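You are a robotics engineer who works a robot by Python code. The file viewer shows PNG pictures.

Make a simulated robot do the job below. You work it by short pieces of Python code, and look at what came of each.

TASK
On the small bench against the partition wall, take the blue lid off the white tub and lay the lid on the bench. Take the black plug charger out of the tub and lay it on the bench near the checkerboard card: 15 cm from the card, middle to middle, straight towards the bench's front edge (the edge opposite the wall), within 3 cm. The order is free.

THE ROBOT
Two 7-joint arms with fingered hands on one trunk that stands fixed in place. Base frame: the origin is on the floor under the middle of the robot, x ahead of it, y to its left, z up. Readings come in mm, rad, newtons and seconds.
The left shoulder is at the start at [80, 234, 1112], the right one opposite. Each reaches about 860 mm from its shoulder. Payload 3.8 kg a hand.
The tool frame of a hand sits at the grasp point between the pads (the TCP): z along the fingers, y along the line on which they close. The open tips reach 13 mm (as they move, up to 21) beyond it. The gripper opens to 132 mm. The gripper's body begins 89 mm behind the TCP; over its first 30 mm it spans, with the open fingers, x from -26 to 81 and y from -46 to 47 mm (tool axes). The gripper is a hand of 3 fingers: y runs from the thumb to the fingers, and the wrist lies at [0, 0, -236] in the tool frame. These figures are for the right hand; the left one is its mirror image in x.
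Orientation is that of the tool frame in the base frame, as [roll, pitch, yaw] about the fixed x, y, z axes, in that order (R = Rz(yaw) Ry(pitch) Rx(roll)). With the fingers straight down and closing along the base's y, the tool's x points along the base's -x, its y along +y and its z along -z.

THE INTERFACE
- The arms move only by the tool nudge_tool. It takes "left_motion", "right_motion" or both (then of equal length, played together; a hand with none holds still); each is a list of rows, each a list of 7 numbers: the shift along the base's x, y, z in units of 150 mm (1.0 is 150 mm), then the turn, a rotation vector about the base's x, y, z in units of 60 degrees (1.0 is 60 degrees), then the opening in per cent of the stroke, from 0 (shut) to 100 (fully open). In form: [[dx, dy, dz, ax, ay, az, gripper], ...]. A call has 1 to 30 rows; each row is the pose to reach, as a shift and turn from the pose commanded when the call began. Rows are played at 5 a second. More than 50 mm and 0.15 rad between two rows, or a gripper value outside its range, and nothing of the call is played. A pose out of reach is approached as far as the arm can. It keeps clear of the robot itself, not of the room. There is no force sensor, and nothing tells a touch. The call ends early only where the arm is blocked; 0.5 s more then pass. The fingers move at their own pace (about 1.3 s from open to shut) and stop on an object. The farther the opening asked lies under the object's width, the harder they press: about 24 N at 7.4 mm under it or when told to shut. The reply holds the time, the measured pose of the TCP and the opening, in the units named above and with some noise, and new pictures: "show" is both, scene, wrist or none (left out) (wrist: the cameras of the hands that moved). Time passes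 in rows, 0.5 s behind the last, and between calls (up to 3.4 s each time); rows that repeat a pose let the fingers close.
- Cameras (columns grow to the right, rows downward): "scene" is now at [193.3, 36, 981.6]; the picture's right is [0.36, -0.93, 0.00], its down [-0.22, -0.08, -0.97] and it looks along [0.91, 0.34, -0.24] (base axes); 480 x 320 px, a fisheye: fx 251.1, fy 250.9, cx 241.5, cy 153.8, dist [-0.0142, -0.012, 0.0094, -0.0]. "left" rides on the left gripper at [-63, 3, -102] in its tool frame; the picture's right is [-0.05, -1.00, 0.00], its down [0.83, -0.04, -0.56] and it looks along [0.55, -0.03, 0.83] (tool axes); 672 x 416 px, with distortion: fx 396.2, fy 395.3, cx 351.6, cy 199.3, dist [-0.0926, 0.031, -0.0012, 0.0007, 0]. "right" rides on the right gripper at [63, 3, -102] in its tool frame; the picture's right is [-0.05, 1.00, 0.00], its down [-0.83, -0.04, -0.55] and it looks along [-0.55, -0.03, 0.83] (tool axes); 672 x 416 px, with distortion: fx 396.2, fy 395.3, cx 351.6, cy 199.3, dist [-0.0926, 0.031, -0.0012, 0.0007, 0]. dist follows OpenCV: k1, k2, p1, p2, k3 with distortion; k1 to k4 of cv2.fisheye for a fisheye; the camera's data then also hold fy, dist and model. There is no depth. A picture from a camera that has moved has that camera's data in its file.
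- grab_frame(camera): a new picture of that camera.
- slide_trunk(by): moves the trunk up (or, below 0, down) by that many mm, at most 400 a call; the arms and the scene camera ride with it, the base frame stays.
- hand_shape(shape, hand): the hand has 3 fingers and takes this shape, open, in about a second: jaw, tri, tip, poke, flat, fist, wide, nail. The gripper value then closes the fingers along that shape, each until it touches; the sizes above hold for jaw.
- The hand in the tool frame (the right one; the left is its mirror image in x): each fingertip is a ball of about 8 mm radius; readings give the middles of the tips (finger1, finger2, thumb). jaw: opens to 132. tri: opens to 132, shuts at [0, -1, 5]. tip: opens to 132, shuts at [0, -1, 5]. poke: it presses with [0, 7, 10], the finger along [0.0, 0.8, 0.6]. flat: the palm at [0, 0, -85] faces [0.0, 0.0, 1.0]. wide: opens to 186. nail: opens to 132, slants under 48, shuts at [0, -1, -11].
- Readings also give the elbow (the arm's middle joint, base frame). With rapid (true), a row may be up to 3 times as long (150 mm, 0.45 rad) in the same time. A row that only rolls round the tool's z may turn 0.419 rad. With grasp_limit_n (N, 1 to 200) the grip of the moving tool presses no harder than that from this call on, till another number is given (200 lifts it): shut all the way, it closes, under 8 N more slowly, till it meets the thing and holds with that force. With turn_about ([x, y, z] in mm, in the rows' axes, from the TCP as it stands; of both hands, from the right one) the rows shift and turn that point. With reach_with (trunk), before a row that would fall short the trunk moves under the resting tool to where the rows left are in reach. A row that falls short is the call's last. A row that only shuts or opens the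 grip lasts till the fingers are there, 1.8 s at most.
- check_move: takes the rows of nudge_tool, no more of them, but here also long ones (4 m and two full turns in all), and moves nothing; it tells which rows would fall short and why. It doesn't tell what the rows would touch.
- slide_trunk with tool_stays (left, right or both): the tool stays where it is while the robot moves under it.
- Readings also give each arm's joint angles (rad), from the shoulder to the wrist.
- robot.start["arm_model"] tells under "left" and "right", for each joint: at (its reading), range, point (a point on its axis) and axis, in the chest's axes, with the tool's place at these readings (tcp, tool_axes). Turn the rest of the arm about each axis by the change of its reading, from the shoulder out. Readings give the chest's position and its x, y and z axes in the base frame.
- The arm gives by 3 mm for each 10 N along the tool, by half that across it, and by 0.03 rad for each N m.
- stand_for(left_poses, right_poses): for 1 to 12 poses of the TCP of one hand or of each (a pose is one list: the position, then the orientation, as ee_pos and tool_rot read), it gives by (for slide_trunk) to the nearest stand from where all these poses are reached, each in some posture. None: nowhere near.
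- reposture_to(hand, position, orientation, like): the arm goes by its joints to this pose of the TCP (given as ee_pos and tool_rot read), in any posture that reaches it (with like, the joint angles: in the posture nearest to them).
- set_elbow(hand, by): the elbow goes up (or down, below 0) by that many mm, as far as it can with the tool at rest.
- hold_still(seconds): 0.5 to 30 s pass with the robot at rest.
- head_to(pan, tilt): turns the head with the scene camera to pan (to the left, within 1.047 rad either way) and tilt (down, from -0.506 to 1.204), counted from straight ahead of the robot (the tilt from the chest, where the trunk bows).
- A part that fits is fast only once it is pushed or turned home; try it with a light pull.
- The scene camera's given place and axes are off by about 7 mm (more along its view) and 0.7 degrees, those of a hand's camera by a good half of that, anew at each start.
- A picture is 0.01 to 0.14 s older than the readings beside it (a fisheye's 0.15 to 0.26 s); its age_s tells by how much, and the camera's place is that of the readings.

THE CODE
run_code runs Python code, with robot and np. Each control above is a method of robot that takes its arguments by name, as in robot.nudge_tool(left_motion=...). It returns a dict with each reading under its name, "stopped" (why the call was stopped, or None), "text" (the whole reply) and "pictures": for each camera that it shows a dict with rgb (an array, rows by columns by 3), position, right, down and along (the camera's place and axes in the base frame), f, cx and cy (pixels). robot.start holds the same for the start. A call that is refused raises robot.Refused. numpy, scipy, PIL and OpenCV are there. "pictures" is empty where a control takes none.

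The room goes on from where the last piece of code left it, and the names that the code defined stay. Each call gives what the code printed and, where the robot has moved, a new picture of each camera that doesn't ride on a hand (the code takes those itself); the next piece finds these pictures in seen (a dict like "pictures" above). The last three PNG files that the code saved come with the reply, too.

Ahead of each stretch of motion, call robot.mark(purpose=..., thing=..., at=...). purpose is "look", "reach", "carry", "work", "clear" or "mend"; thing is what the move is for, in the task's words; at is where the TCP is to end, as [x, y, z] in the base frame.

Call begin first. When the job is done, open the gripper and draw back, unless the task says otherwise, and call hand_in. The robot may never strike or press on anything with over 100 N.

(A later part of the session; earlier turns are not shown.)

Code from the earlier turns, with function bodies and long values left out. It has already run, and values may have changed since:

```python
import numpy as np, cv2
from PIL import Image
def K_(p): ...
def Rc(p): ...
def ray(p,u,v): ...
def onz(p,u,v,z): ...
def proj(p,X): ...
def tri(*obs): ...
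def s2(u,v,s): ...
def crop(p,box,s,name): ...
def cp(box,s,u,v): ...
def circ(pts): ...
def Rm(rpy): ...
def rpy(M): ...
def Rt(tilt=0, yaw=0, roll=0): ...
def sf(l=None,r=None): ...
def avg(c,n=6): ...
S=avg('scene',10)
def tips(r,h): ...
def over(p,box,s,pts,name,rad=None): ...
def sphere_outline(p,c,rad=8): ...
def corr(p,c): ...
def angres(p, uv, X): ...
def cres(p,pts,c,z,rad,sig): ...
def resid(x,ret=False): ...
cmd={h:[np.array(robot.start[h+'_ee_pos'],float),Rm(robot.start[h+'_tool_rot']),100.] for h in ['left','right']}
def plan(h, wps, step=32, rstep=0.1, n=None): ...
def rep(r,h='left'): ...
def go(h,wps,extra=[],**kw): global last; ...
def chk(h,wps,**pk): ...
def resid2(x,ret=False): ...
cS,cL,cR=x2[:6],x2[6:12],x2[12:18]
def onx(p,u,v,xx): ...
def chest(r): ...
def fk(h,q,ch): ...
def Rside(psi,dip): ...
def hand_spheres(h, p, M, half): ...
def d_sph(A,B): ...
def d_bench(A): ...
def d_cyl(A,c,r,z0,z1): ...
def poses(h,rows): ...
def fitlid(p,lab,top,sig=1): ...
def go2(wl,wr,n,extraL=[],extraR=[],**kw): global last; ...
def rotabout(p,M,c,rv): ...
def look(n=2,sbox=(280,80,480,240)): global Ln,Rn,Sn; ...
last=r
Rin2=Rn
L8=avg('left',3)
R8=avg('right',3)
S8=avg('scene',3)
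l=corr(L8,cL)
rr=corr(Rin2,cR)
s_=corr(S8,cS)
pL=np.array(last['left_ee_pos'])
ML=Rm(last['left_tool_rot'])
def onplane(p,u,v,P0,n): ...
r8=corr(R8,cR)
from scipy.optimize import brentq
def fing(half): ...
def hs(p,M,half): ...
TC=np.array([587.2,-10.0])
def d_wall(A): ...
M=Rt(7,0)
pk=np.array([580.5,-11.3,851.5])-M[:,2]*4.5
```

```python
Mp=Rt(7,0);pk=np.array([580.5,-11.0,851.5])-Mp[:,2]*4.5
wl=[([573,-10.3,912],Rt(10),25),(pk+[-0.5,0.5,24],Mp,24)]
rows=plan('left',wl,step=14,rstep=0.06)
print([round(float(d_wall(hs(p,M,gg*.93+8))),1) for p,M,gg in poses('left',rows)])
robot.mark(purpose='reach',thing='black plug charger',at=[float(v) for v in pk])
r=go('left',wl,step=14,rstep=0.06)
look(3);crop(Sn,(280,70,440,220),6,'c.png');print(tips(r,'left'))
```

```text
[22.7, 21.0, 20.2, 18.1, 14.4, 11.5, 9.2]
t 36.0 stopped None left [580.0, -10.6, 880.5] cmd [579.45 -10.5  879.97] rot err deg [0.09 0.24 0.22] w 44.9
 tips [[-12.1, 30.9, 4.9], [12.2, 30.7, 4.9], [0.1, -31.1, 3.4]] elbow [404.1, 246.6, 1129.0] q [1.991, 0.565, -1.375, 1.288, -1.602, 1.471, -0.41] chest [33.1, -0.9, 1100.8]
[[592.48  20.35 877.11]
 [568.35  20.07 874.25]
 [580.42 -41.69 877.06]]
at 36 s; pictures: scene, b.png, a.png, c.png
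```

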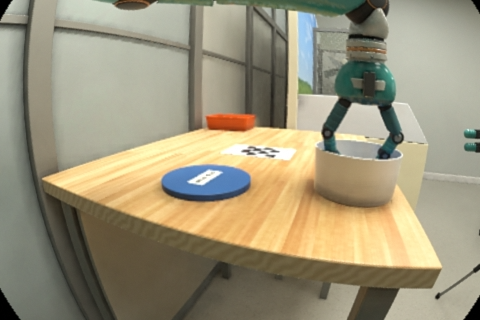

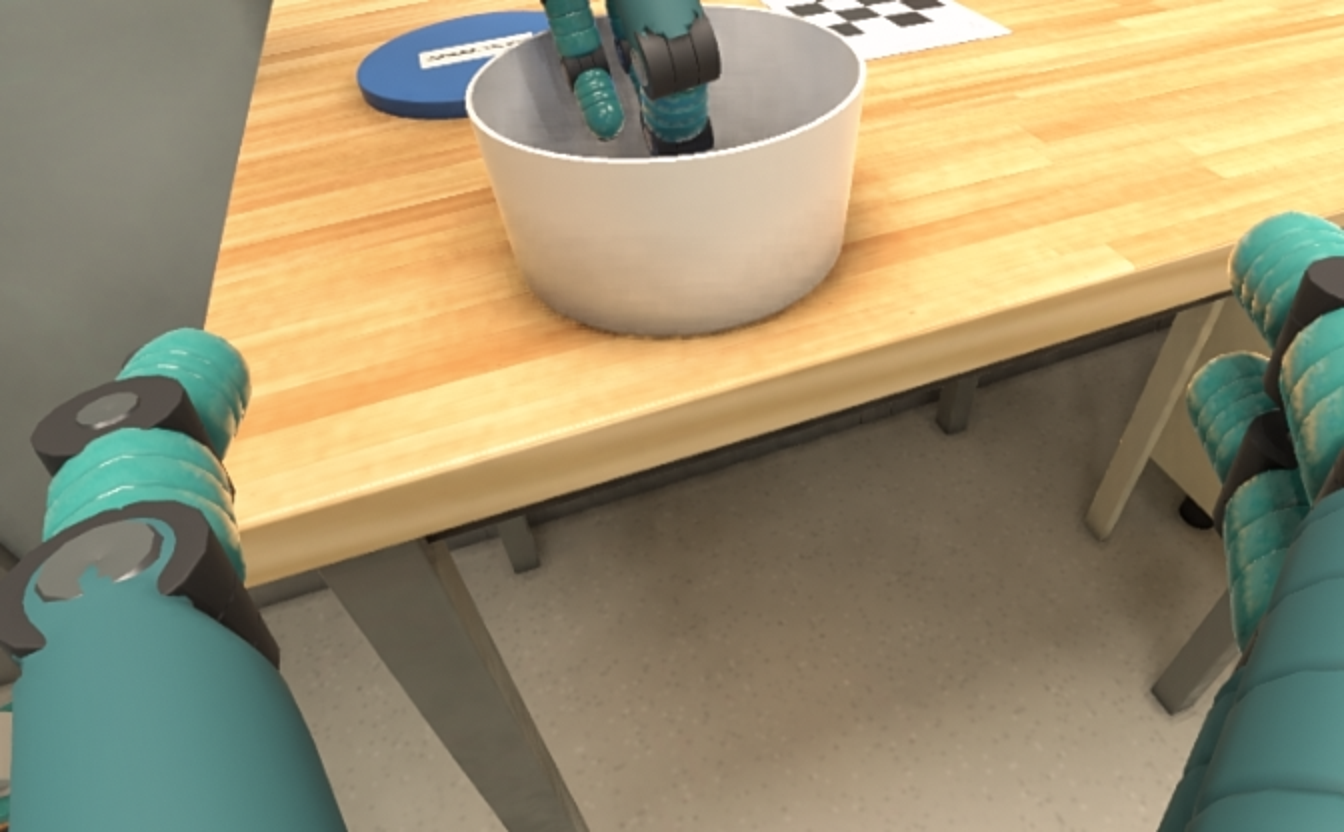

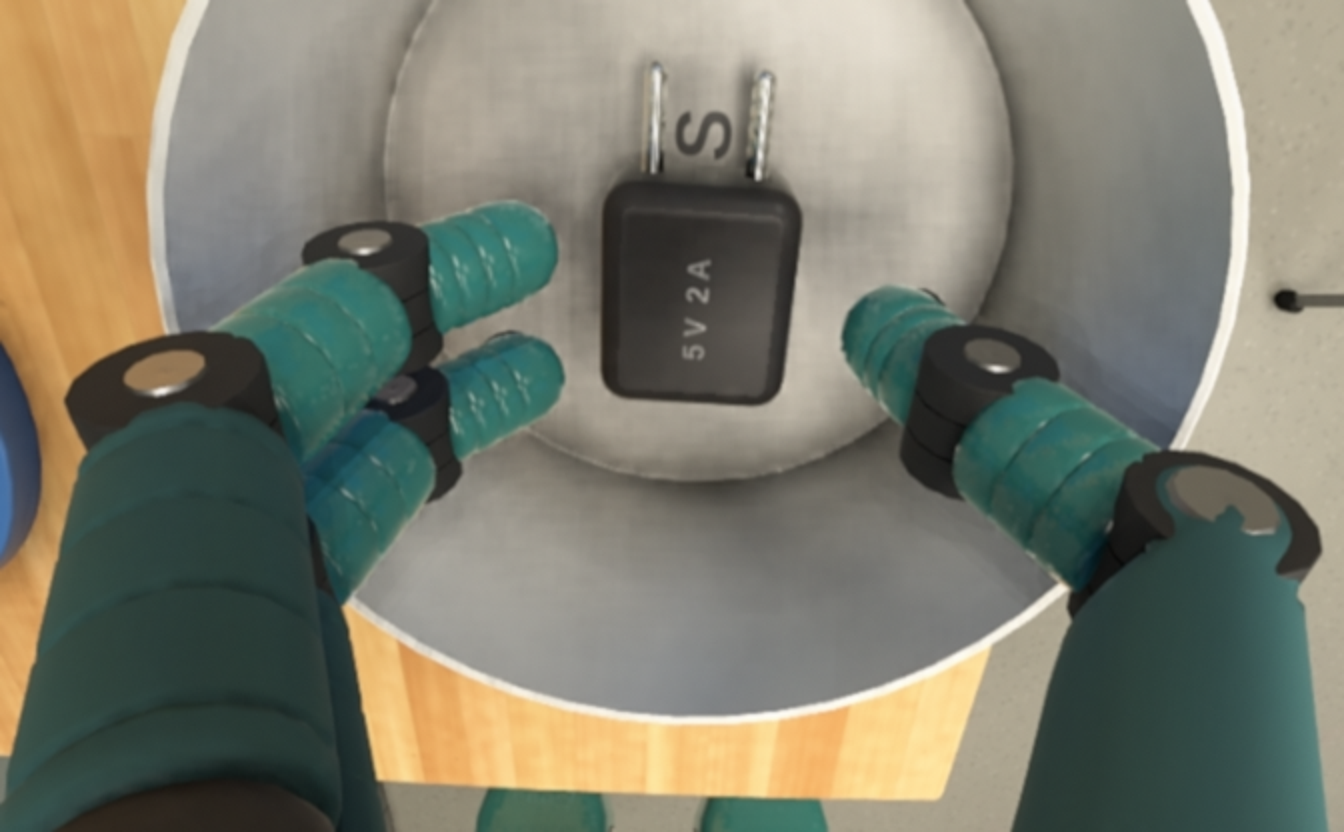

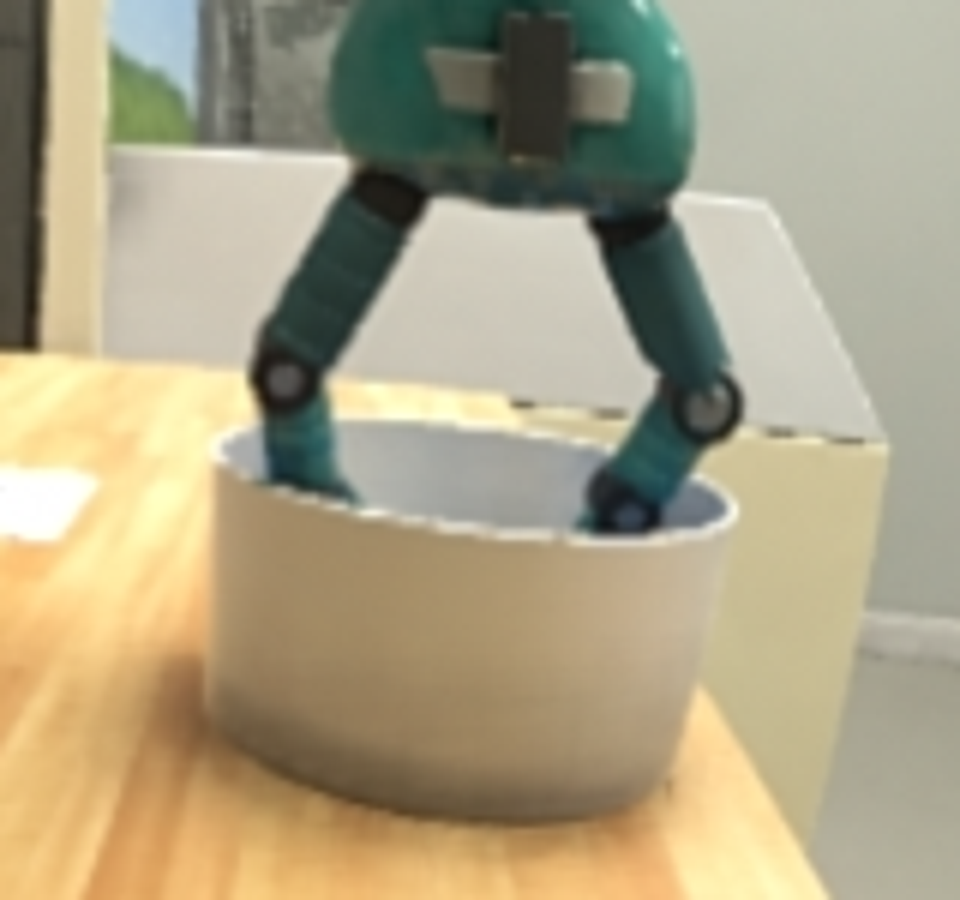

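```python
l=corr(Ln,cL);pL=np.array(last['left_ee_pos']);ML=Rm(last['left_tool_rot']);L9=Ln
for n,q,xx in [('f2',(165,372),-23),('f2 outer',(66,402),-22),('f3',(365,241),-22),('t2',(1222,497),-11),('t2 outer',(1322,545),-10),('t3',(992,355),-10)]:
    X=onplane(l,*s2(*q,2),pL+ML[:,0]*xx,ML[:,0]);print(n,(X-pL)@ML,X)
print([onz(l,*s2(*q,2),857).round(1) for q in [(603,260),(603,360),(797,260),(785,360),(700,184),(695,404)]])
print('rim',circ([onz(l,*s2(*q,2),901) for q in [(192,0),(147,180),(165,330),(345,605),(690,724),(990,648),(1190,440),(1249,190),(1208,0)]]))
for a,b in [((691,233),(693,352)),((696,164),(699,270))]: print(tri((corr(L8,cL),*s2(*a,2)),(l,*s2(*b,2))))
```

```text
f2 [-23.    50.27 -48.7 ] [596.92  39.65 931.65]
f2 outer [-22.    57.5  -52.61] [595.44  46.87 935.43]
f3 [-22.    43.53 -16.01] [599.8   32.97 899.05]
t2 [-11.   -54.07 -46.36] [585.67 -64.73 927.75]
t2 outer [-10.   -62.19 -52.34] [584.   -72.86 933.56]
t3 [-10.   -38.06 -16.99] [588.07 -48.66 898.49]
[array([585.2,   7.7, 857. ]), array([565.4,   7.8, 857. ]), array([587., -27., 857.]), array([567.1, -26.9, 857. ]), array([599.6,  -8.9, 857. ]), array([556.8, -10.2, 857. ])]
rim (array([587.2,  -9.5,  70.3]), np.float64(0.6))
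(array([567.96,  -9.68, 857.1 ]), [np.float64(0.412372107782265), np.float64(0.4123721077822623)])
(array([584.88, -10.01, 859.21]), [np.float64(0.4898310020556309), np.float64(0.4898310020556277)])
at 36 s; pictures: none, as the robot has not moved
```

```python
pk=np.array([579.3,-10.6,854.5])
r=go('left',[(pk,Mp,24)],n=4,extra=[24,0],grasp_limit_n=8)
pick=r;print(tips(r,'left'))
robot.grab_frame(camera='left');L10=avg('left',2);crop(L10,(0,0,672,416),2,'a.png')
if r['stopped'] is None and 28<r['left_grip_width']<40:
    robot.mark(purpose='carry',thing='black plug charger',at=[780,57,855])
    r=go('left',[(pk+[1,0,50],Mp,0),(pk+[10,2,92],Rt(10),0)],step=18)
    robot.grab_frame(camera='left');L11=avg('left',2);crop(L11,(0,0,672,416),2,'b.png')
    S11=avg('scene',3);crop(S11,(280,40,440,220),5,'c.png')
```

```text
t 37.9 stopped None left [579.1, -11.7, 853.7] cmd [579.3 -10.6 854.5] rot err deg [0.09 0.07 0.1 ] w 32.7
 tips [[-11.6, 24.6, 5.6], [11.8, 24.1, 5.1], [-0.3, -25.4, 4.4]] elbow [405.9, 245.8, 1115.0] q [1.955, 0.55, -1.395, 1.286, -1.632, 1.433, -0.401] chest [33.0, -0.9, 1100.8]
[[591.25  12.93 849.58]
 [567.96  12.39 847.25]
 [579.97 -37.09 849.33]]
t 39.8 stopped None left [587.1, -9.7, 946.4] cmd [589.3  -8.6 946.5] rot err deg [-0.15  0.09  0.24] w 31.2
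 tips [[-11.9, 23.2, 5.3], [11.8, 24.1, 5.1], [-0.3, -25.4, 4.0]] elbow [401.0, 249.3, 1164.4] q [2.086, 0.595, -1.332, 1.286, -1.578, 1.541, -0.419] chest [33.1, -0.9, 1100.8]
at 40 s; pictures: scene, a.png, b.png, c.png
```

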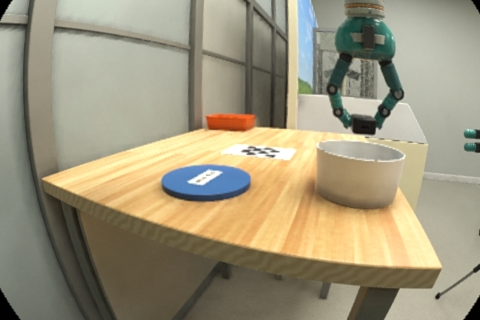

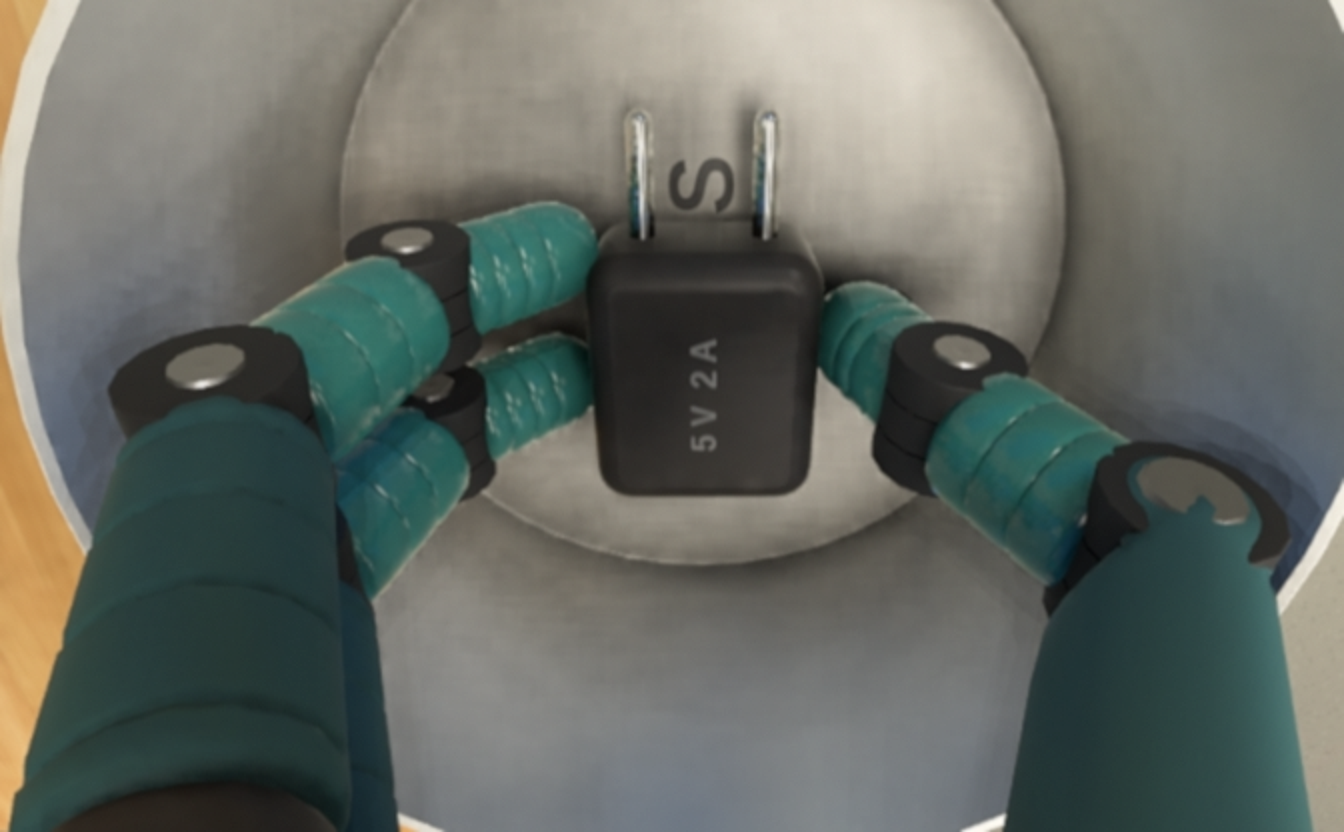

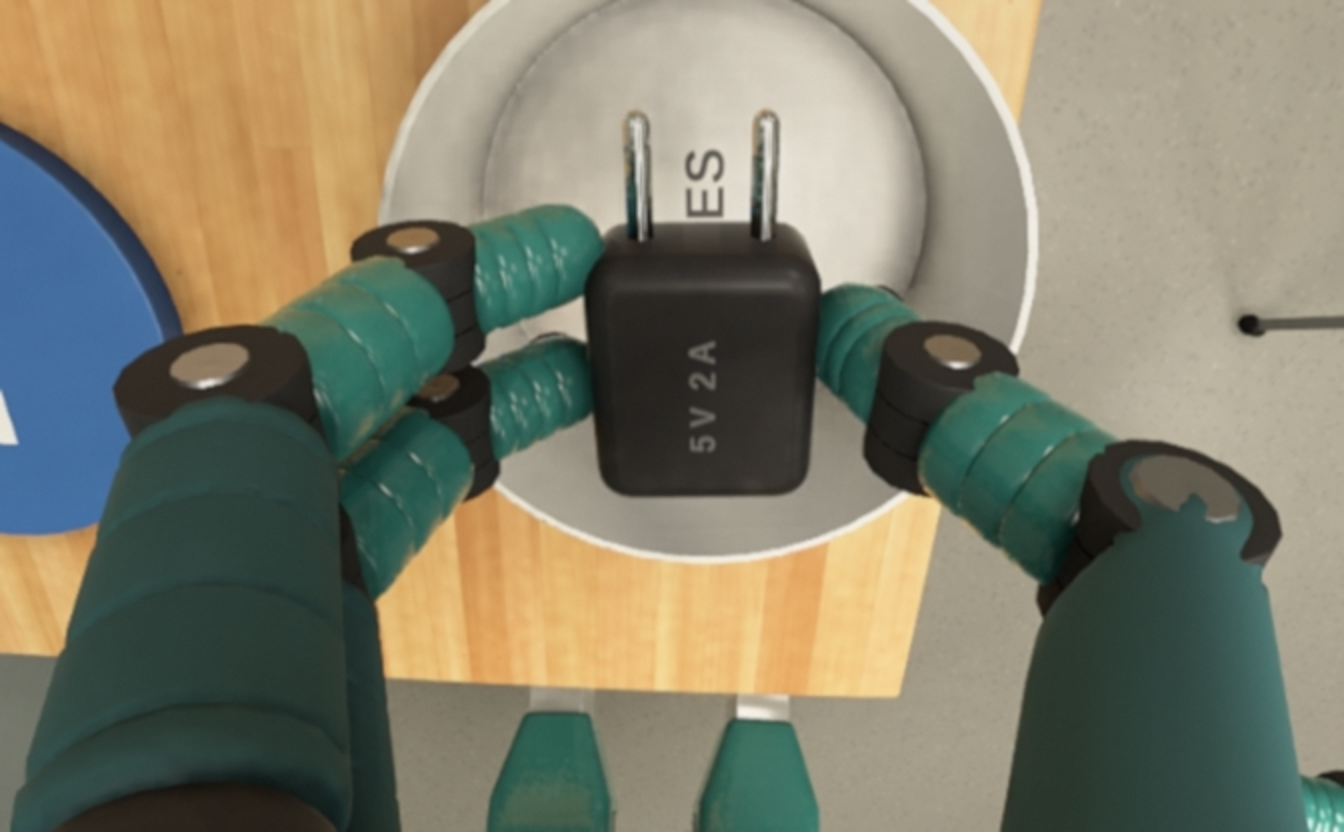

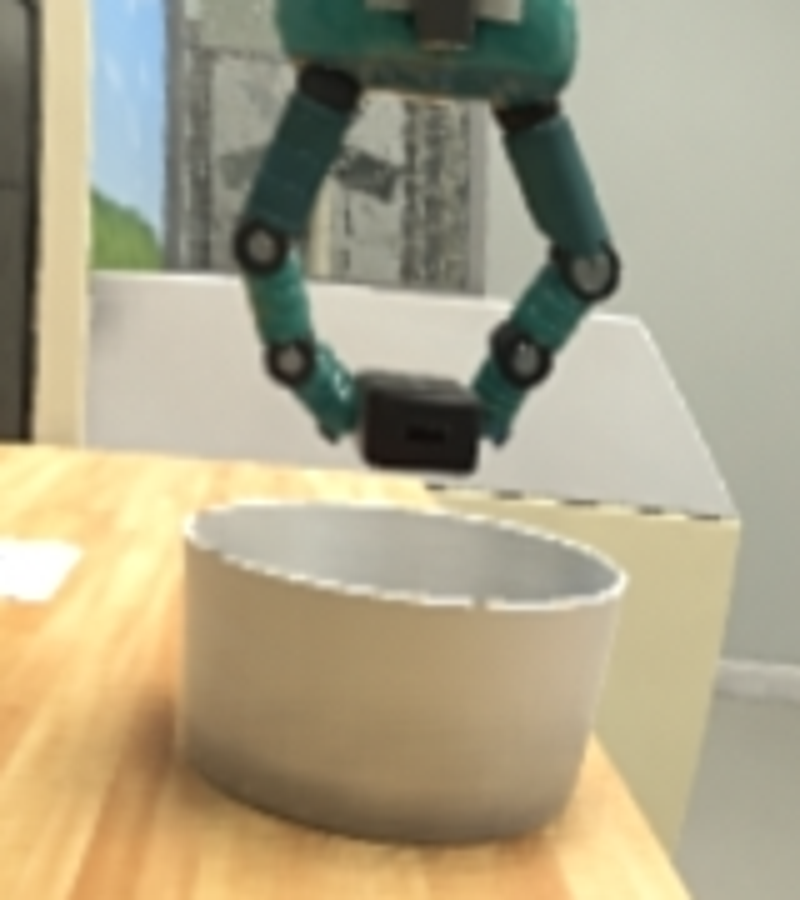

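```python
print('rim',circ([onz(corr(L11,cL),*s2(*q,2),901) for q in [(488,0),(405,115),(379,215),(497,488),(700,563),(912,495),(1027,340),(1039,230),(1010,110),(930,0)]]))
Mq=Rt(27,-14)
wl=[([680,25,946],Rt(19,-7),0),([775,57,885],Mq,0)]
rows=plan('left',wl,step=26)
print([round(float(np.linalg.norm(p[:2]-TC))) for p,M,_ in poses('left',rows)],[round(float(p[2])) for p,M,_ in poses('left',rows)])
t=robot.check_move(left_motion=rows)['text'];print(t)
assert 'every row is in reach' in t
r=go('left',wl,step=26)
look(3);crop(Sn,(200,60,400,220),5,'c.png')
```

```text
rim (array([582.3, -13.5,  70.1]), np.float64(0.75))
[14, 31, 51, 74, 97, 120, 142, 162, 178, 191, 199] [946, 946, 946, 946, 946, 943, 933, 920, 906, 894, 885]
every row is in reach
left fingertips at the last pose, as now bent (base frame): [[793.0, 75.0, 886.0], [772.0, 81.0, 875.0], [770.0, 31.0, 882.0]]
t 42.5 stopped None left [773.8, 56.2, 885.8] cmd [775.  57. 885.] rot err deg [-0.17  0.06 -0.11] w 31.2
 tips [[-11.9, 23.2, 5.3], [11.8, 24.1, 5.1], [-0.3, -25.4, 4.0]] elbow [402.8, 215.5, 1101.3] q [1.944, 0.449, -1.325, 0.599, -1.71, 1.093, -1.211] chest [33.0, -0.7, 1100.8]
at 43 s; pictures: scene, b.png, a.png, c.png
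```

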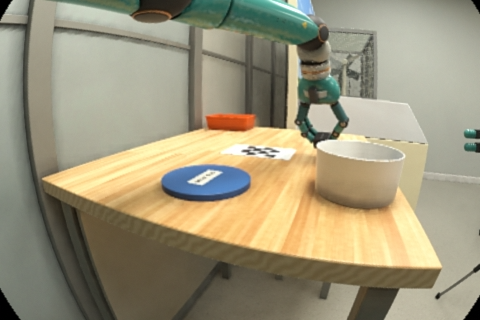

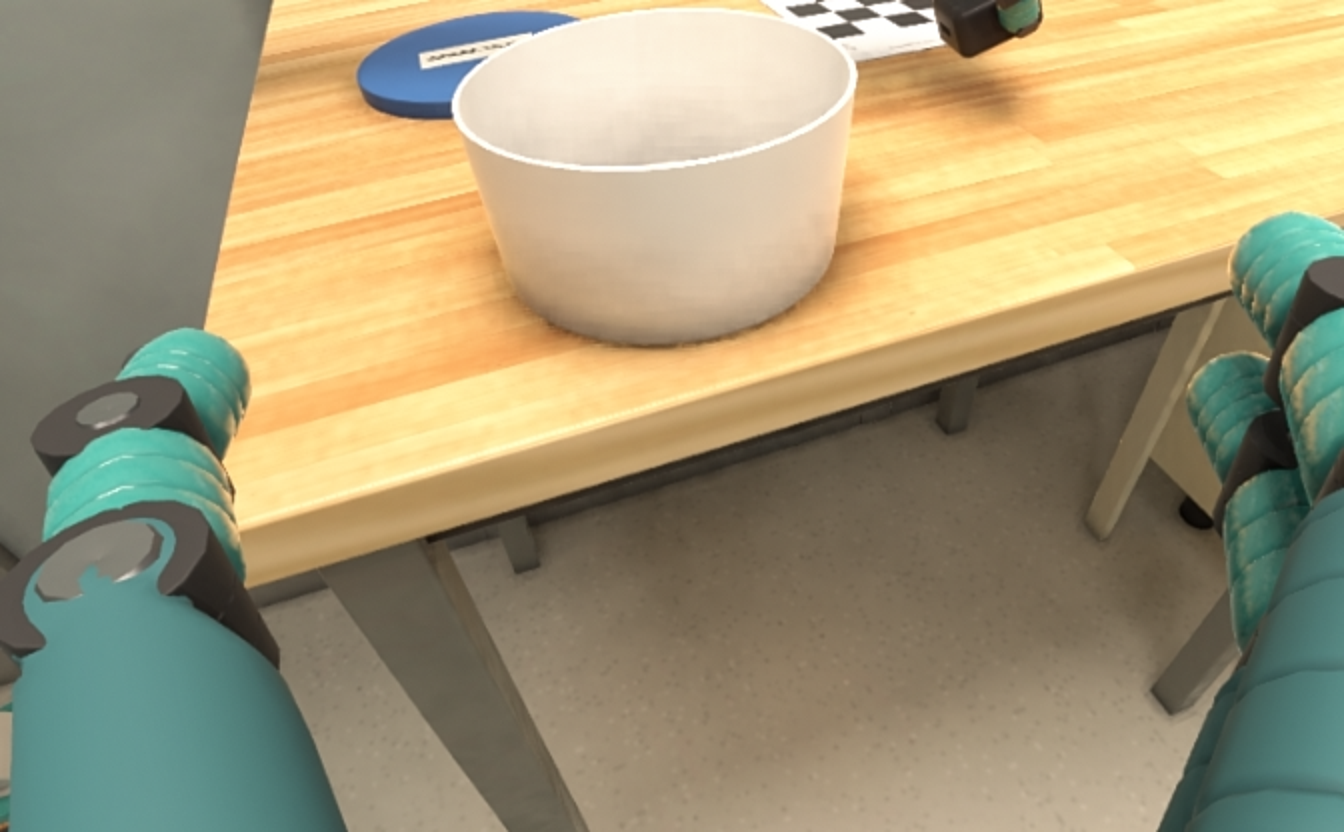

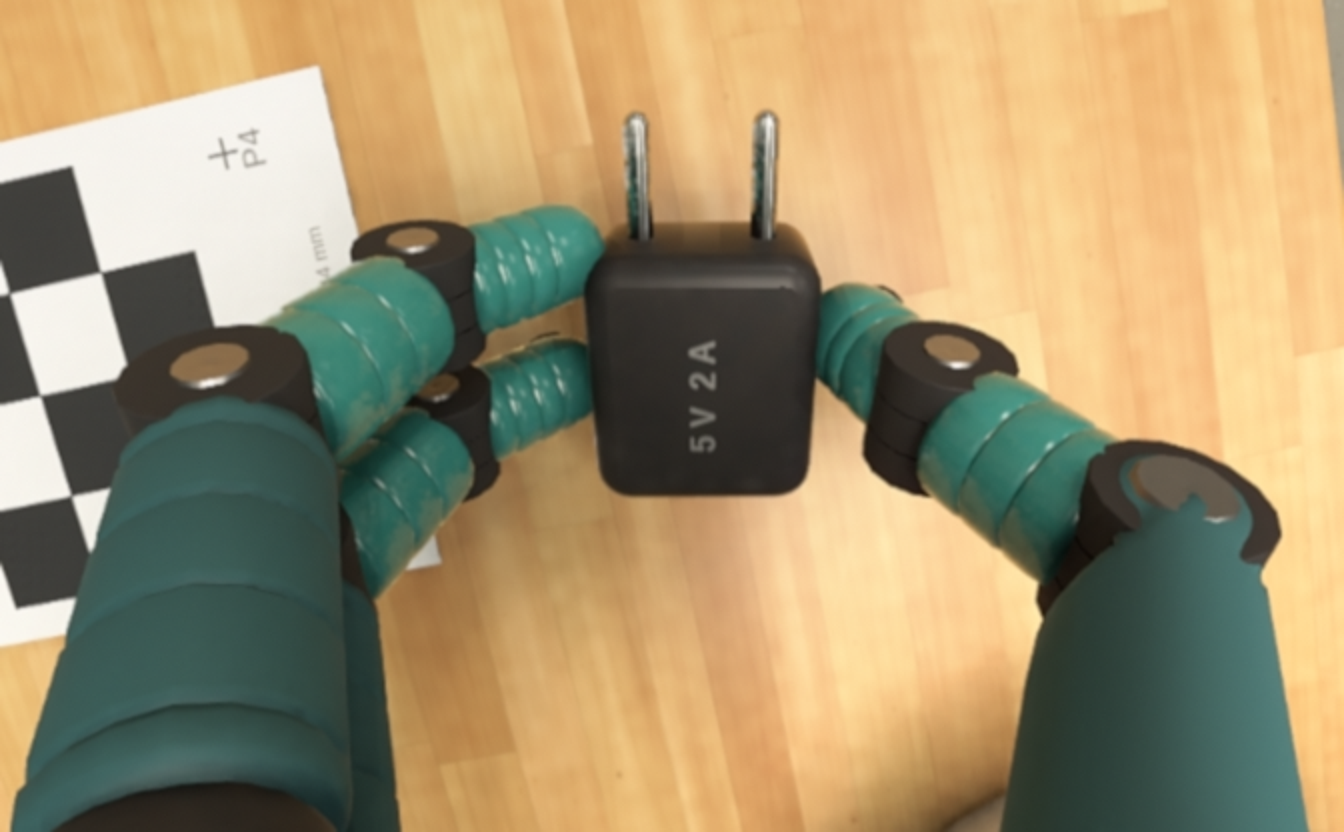

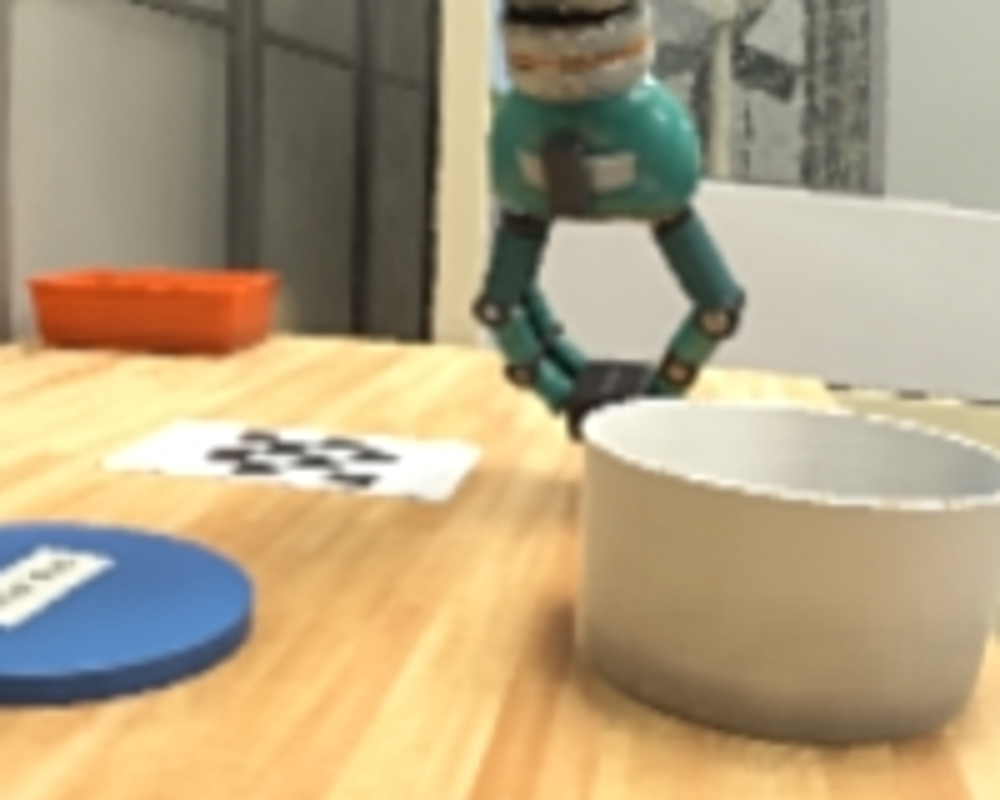

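```python
L12=Ln;l=corr(Ln,cL)
for n,q in dict(far=(318,66),near=(440,564),a=(73,168),b=(102,273),c=(194,252),d=(40,397),e=(73,496),f=(16,608),g=(10,293),edgefar=(0,143),edgenear=(0,645),bench=(1330,20),bench2=(1343,165)).items(): print(n,onz(l,*s2(*q,2),830.4).round(1))
# top view of the card from the scene camera
def topview(p,x0,x1,y0,y1,z,s=3):
    xs=np.arange(x1,x0,-1/s);ys=np.arange(y1,y0,-1/s);X,Y=np.meshgrid(xs,ys,indexing='ij')
    uv=proj(p,np.c_[X.ravel(),Y.ravel(),np.full(X.size,z)]).astype(np.float32).reshape(*X.shape,2)
    return cv2.remap(p['rgb'],uv[...,0],uv[...,1],cv2.INTER_CUBIC)
ims=[topview(p,700,870,20,320,830.4,2) for p in [corr(S,cS),l,corr(R8,cR)]]
Image.fromarray(np.vstack(ims)).save('a.png')
# charger in the tool frame
pP=np.array(pick['left_ee_pos']);MP=Rm(pick['left_tool_rot']);l10=corr(L10,cL)
e=np.array([onz(l10,*s2(*q,2),857) for q in [(703,258),(703,494),(587,330),(819,330)]]);print(e)
cb=np.array([(e[0,0]+e[1,0])/2,(e[2,1]+e[3,1])/2,845.7]);ct=(cb-pP)@MP;print(cb,ct)
corn=np.array([[sx*18,0,sz*10] for sx in (-1,1) for sz in (-1,1)])@MP+ct
for t in [25,27]:
    M=Rt(t,-14);print(t,'centre offset',M@ct,'lowest',(corn@M.T)[:,2].min()-3.5)
    for xx in [778,782]: print(xx,robot.check_move(left_motion=plan('left',[([xx,57,853],M,0)],n=4))['text'][:120])
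```

```text
far [847.8 125.5 830.4]
near [732.7 125.5 830.4]
a [838.7 186.2 830.4]
b [814.6 186.  830.4]
c [814.5 163.3 830.4]
d [790.3 209.3 830.4]
e [765.9 208.6 830.4]
f [741.9 231.9 830.4]
g [814.9 209.1 830.4]
edgefar [847.7 201.3 830.4]
edgenear [733.5 239.2 830.4]
bench [ 815.5 -101.5  830.4]
bench2 [ 782.3 -100.8  830.4]
[[593.9  -12.15 857.  ]
 [552.63 -14.38 857.  ]
 [581.7    4.84 857.  ]
 [583.51 -30.38 857.  ]]
[573.26 -12.77 845.7 ] [ 6.76 -1.07  7.23]
25 centre offset [-3.24 -0.3  -9.42] lowest -28.004414264453263
778 every row is in reach
left fingertips at the last pose, as now bent (base frame): [[796.0, 75.0, 854.0], [775.0, 81.0, 8
782 left hand would fall short: row 4 (row 4: the arm is stretched; short by 4.0 mm and 0.0 rad; the last pose is in reach w
27 centre offset [-2.92 -0.38 -9.52] lowest -28.585657659122074
778 every row is in reach
left fingertips at the last pose, as now bent (base frame): [[796.0, 75.0, 854.0], [775.0, 81.0, 8
782 every row is in reach
left fingertips at the last pose, as now bent (base frame): [[800.0, 75.0, 854.0], [779.0, 81.0, 8
at 43 s; pictures: scene, a.png
```

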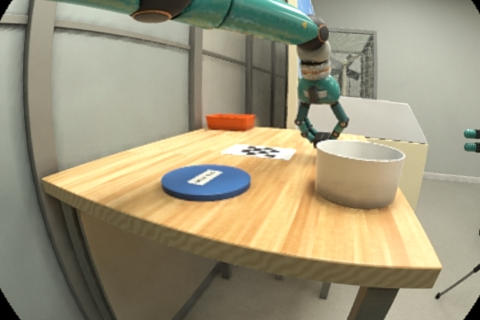

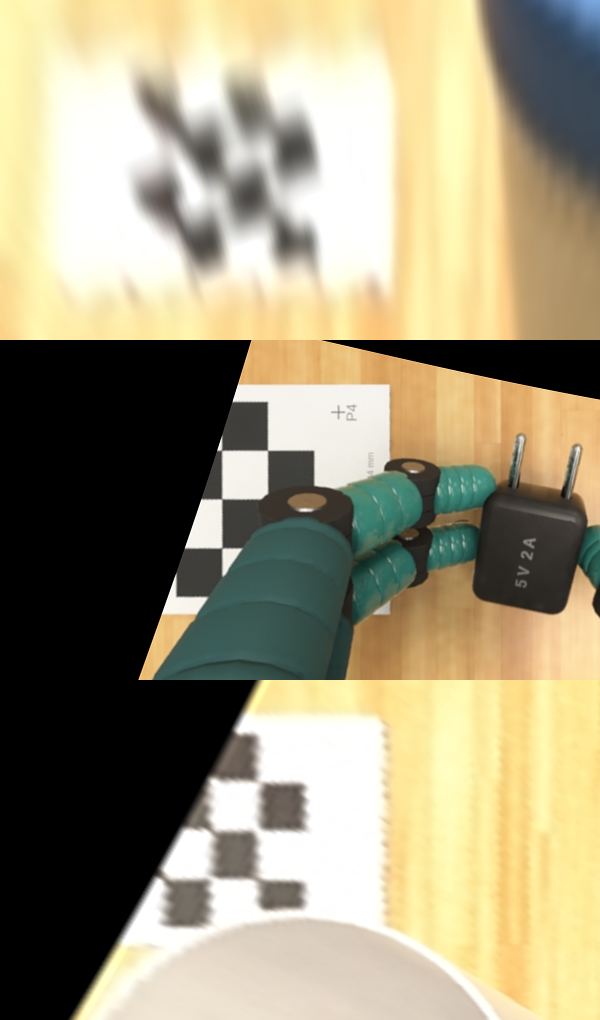

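```python
Mq=Rt(27.5,-14)
wl=[([782,60,862],Mq,0),([782.5,60,851.5],Mq,0)]
t=robot.check_move(left_motion=plan('left',wl,n=7))['text'];print(t);assert 'every row is in reach' in t
robot.mark(purpose='carry',thing='black plug charger',at=[782.5,60,851.5])
r=go('left',wl,n=7,grasp_limit_n=4)
look(2);crop(Rn,(420,0,580,90),8,'b.png');crop(Sn,(260,80,380,180),6,'c.png')
```

```text
every row is in reach
left fingertips at the last pose, as now bent (base frame): [[800.0, 78.0, 853.0], [780.0, 84.0, 842.0], [778.0, 34.0, 848.0]]
t 44.4 stopped None left [781.8, 59.5, 852.5] cmd [782.5  60.  851.5] rot err deg [ 0.16  0.08 -0.12] w 31.2
 tips [[-11.7, 24.3, 5.8], [12.6, 22.9, 5.9], [-0.3, -25.4, 4.0]] elbow [401.9, 198.6, 1086.4] q [1.908, 0.38, -1.323, 0.466, -1.705, 1.031, -1.288] chest [32.9, -0.9, 1100.8]
at 44 s; pictures: scene, a.png, b.png, c.png
```

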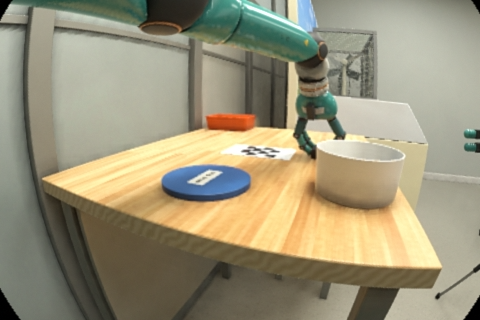

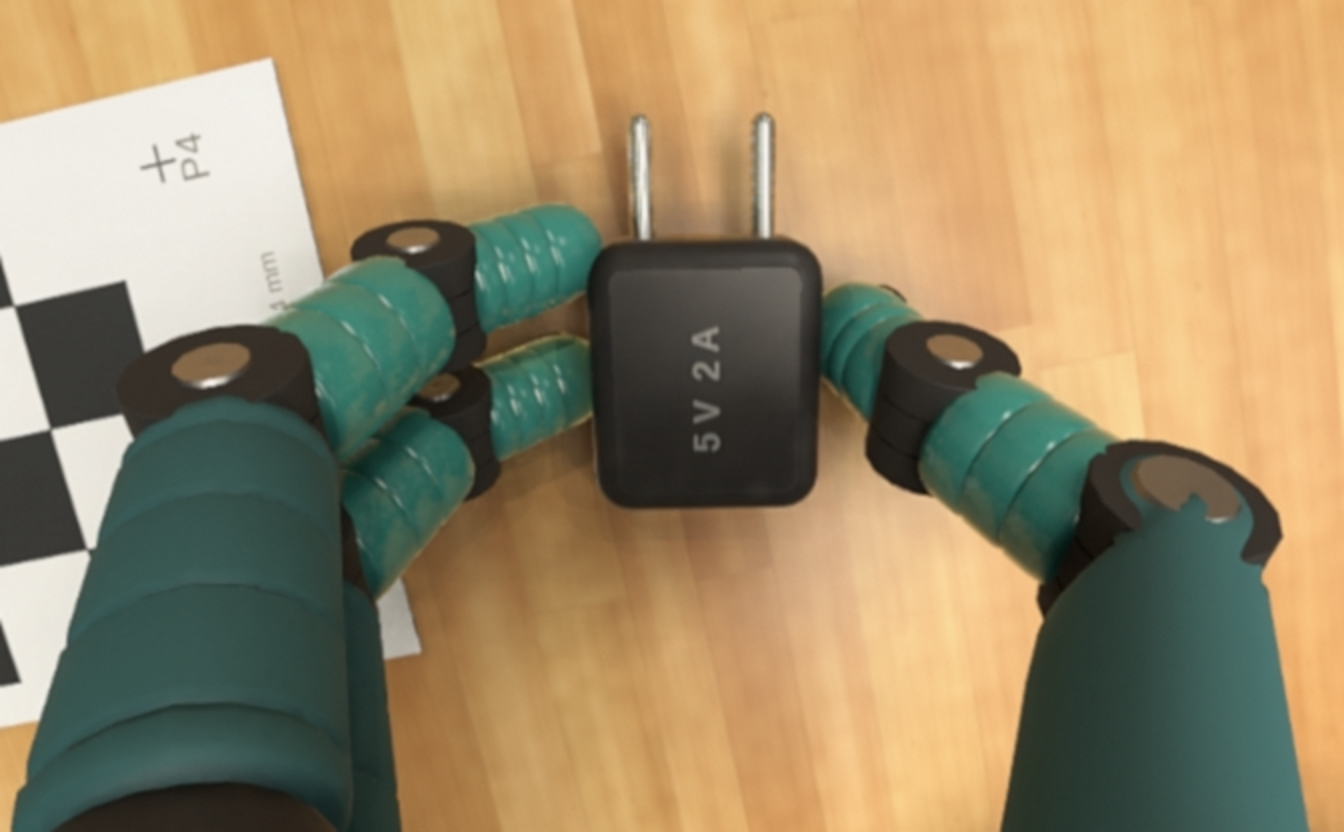

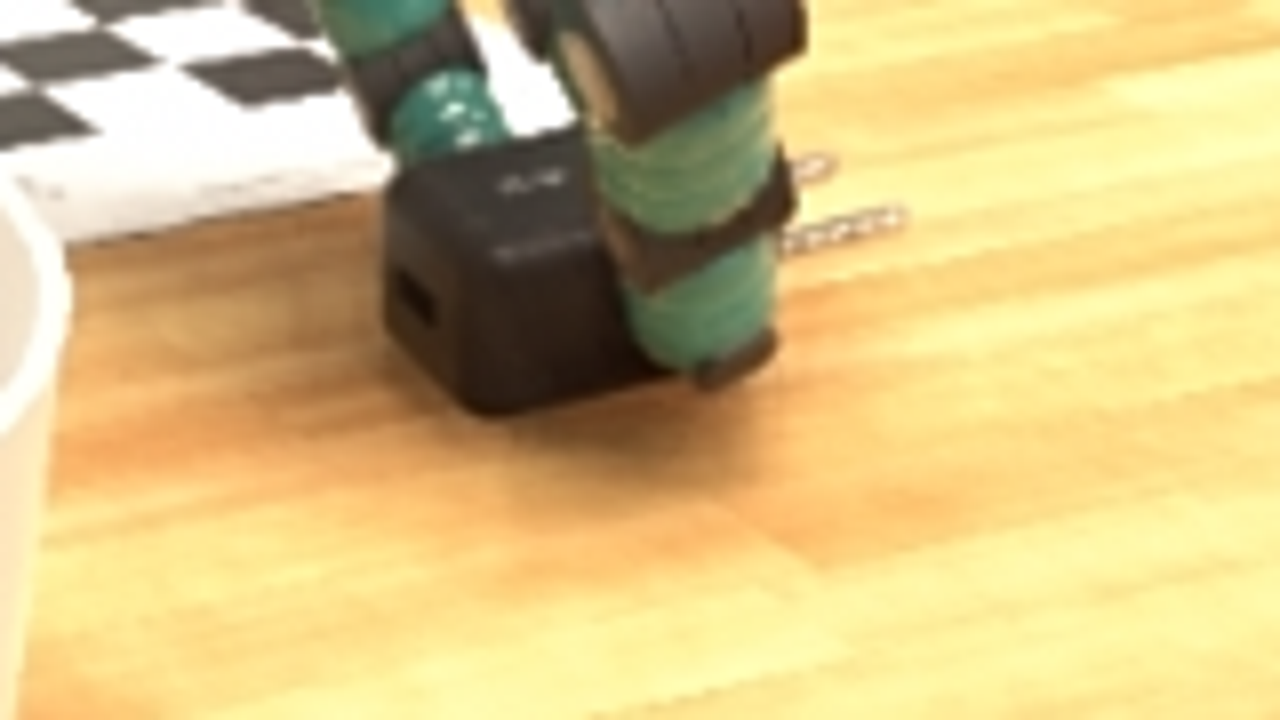

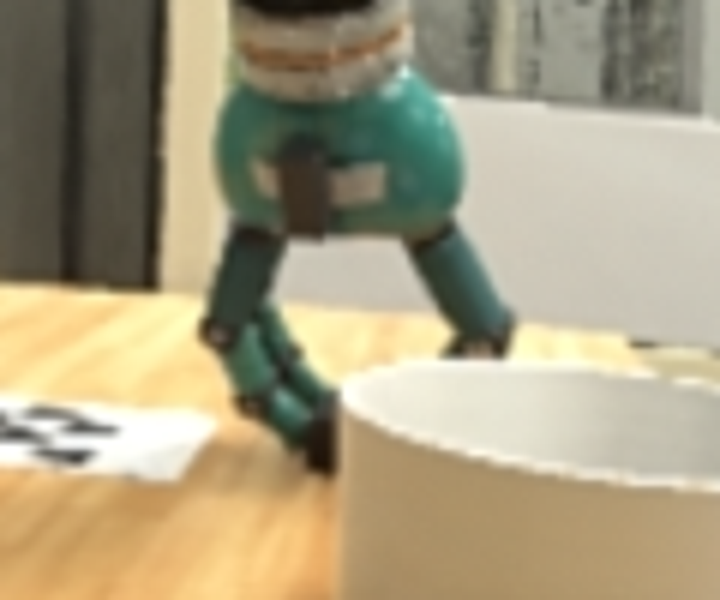

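```python
robot.mark(purpose='clear',thing='black plug charger',at=[735,105,1000])
p0=cmd['left'][0].copy()
cmd['left'][2]=30
wl=[(p0+[-12,3,40],Mq,33),([735,105,1000],Rt(36,-8),60)]
rows=[[0,0,0,0,0,0,30]]+plan('left',wl,step=22)
t=robot.check_move(left_motion=rows)['text'];print(t);assert 'every row is in reach' in t
r=robot.nudge_tool(left_motion=rows);last=r;cmd['left']=[np.array(wl[-1][0],float),wl[-1][1],60];rep(r)
look(3);crop(Sn,(0,0,480,320),2,'c.png')
```

```text
every row is in reach
left fingertips at the last pose, as now bent (base frame): [[751.0, 126.0, 1003.0], [731.0, 128.0, 989.0], [733.0, 79.0, 997.0]]
t 47.9 stopped None left [735.3, 105.6, 1000.8] cmd [ 735.  105. 1000.] rot err deg [-0.14 -0.14  0.09] w 108.6
 tips [[-11.6, 63.4, 5.9], [12.2, 62.3, 6.6], [0.0, -65.0, 4.5]] elbow [383.6, 330.3, 1167.1] q [2.037, 0.853, -1.337, 1.271, -1.852, 1.175, -0.761] chest [33.1, -0.9, 1100.7]
at 48 s; pictures: scene, b.png, a.png, c.png
```

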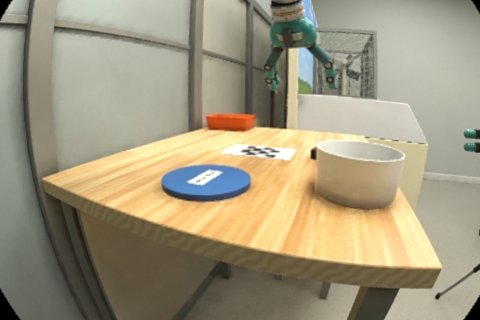

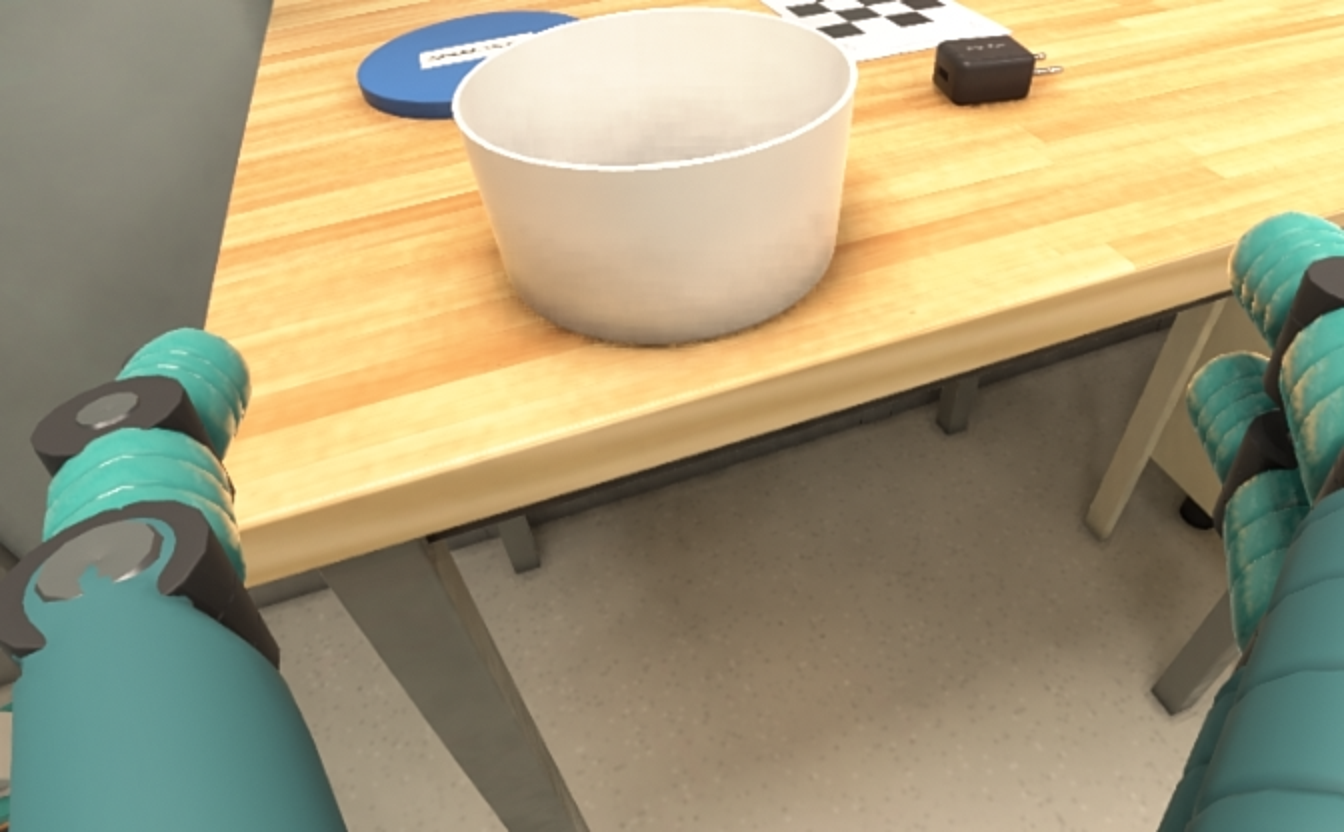

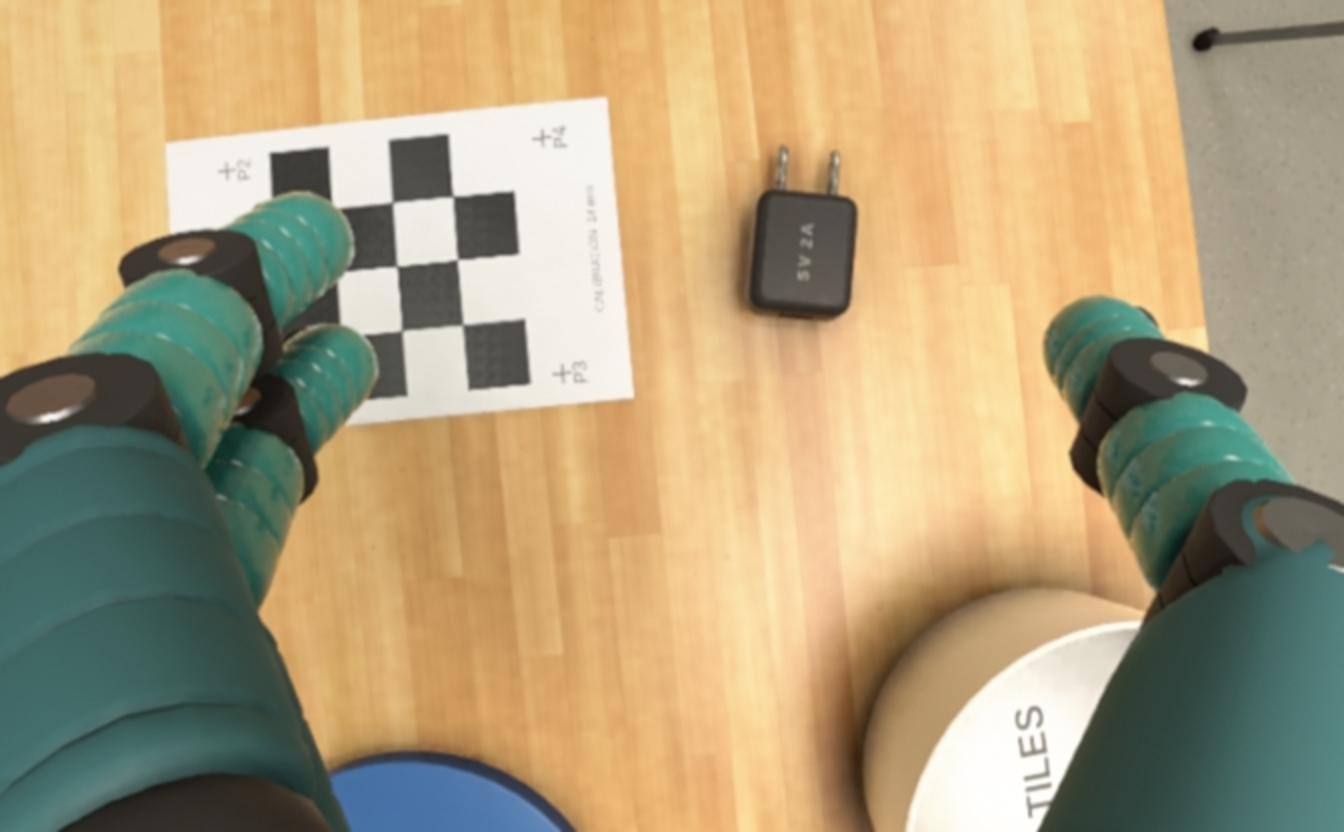

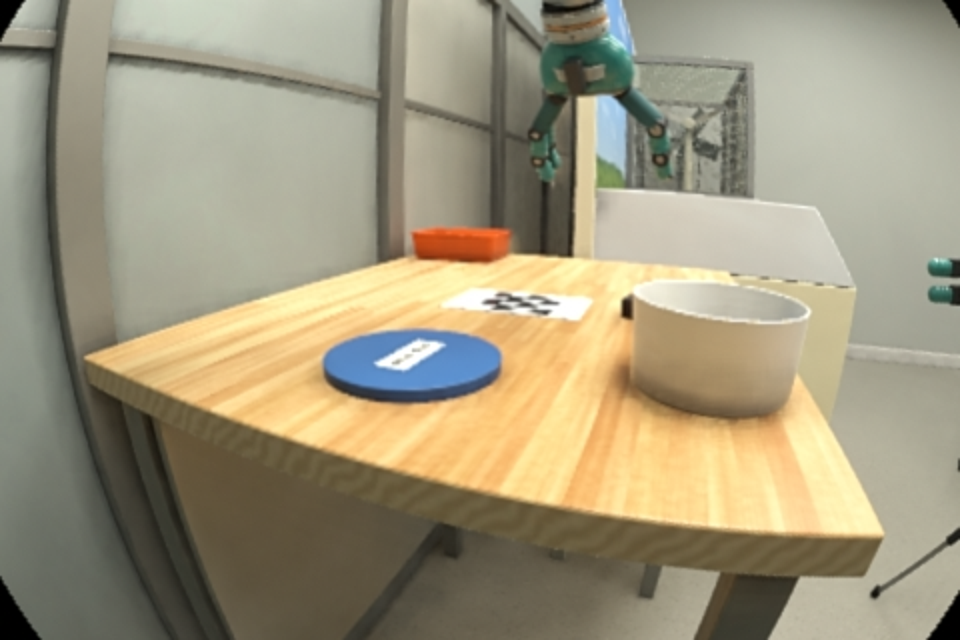

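```python
l=corr(Ln,cL)
cs=np.array([onz(l,*s2(*q,2),830.4) for q in [(166,143),(606,97),(634,398),(398,267)]]);print(cs)
card=(cs[0]+cs[2])/2
body=onz(l,*s2(804,252,2),857.5);pins=onz(l,*s2(809,148,2),843.5)
print('card',card,'body',body,'pin tips',pins,'offset',(body-card)[:2],'error',np.linalg.norm((body-card)[:2]-[0,-150]))
print('front edge',[onz(l,*s2(*q,2),830).round(1) for q in [(1164,0),(1206,330)]])
```

```text
[[849.08 293.39 830.4 ]
 [848.91 123.44 830.4 ]
 [734.3  123.45 830.4 ]
 [791.62 206.64 830.4 ]]
card [791.69 208.42 830.4 ] body [777.24  59.91 857.5 ] pin tips [817.97  51.45 843.5 ] offset [ -14.45 -148.51] error 14.525766711471249
front edge [array([ 873.4, -102.1,  830. ]), array([ 739.1, -101. ,  830. ])]
at 48 s; pictures: none, as the robot has not moved
```

Request:
hand_in()

```text
Handed in.
```

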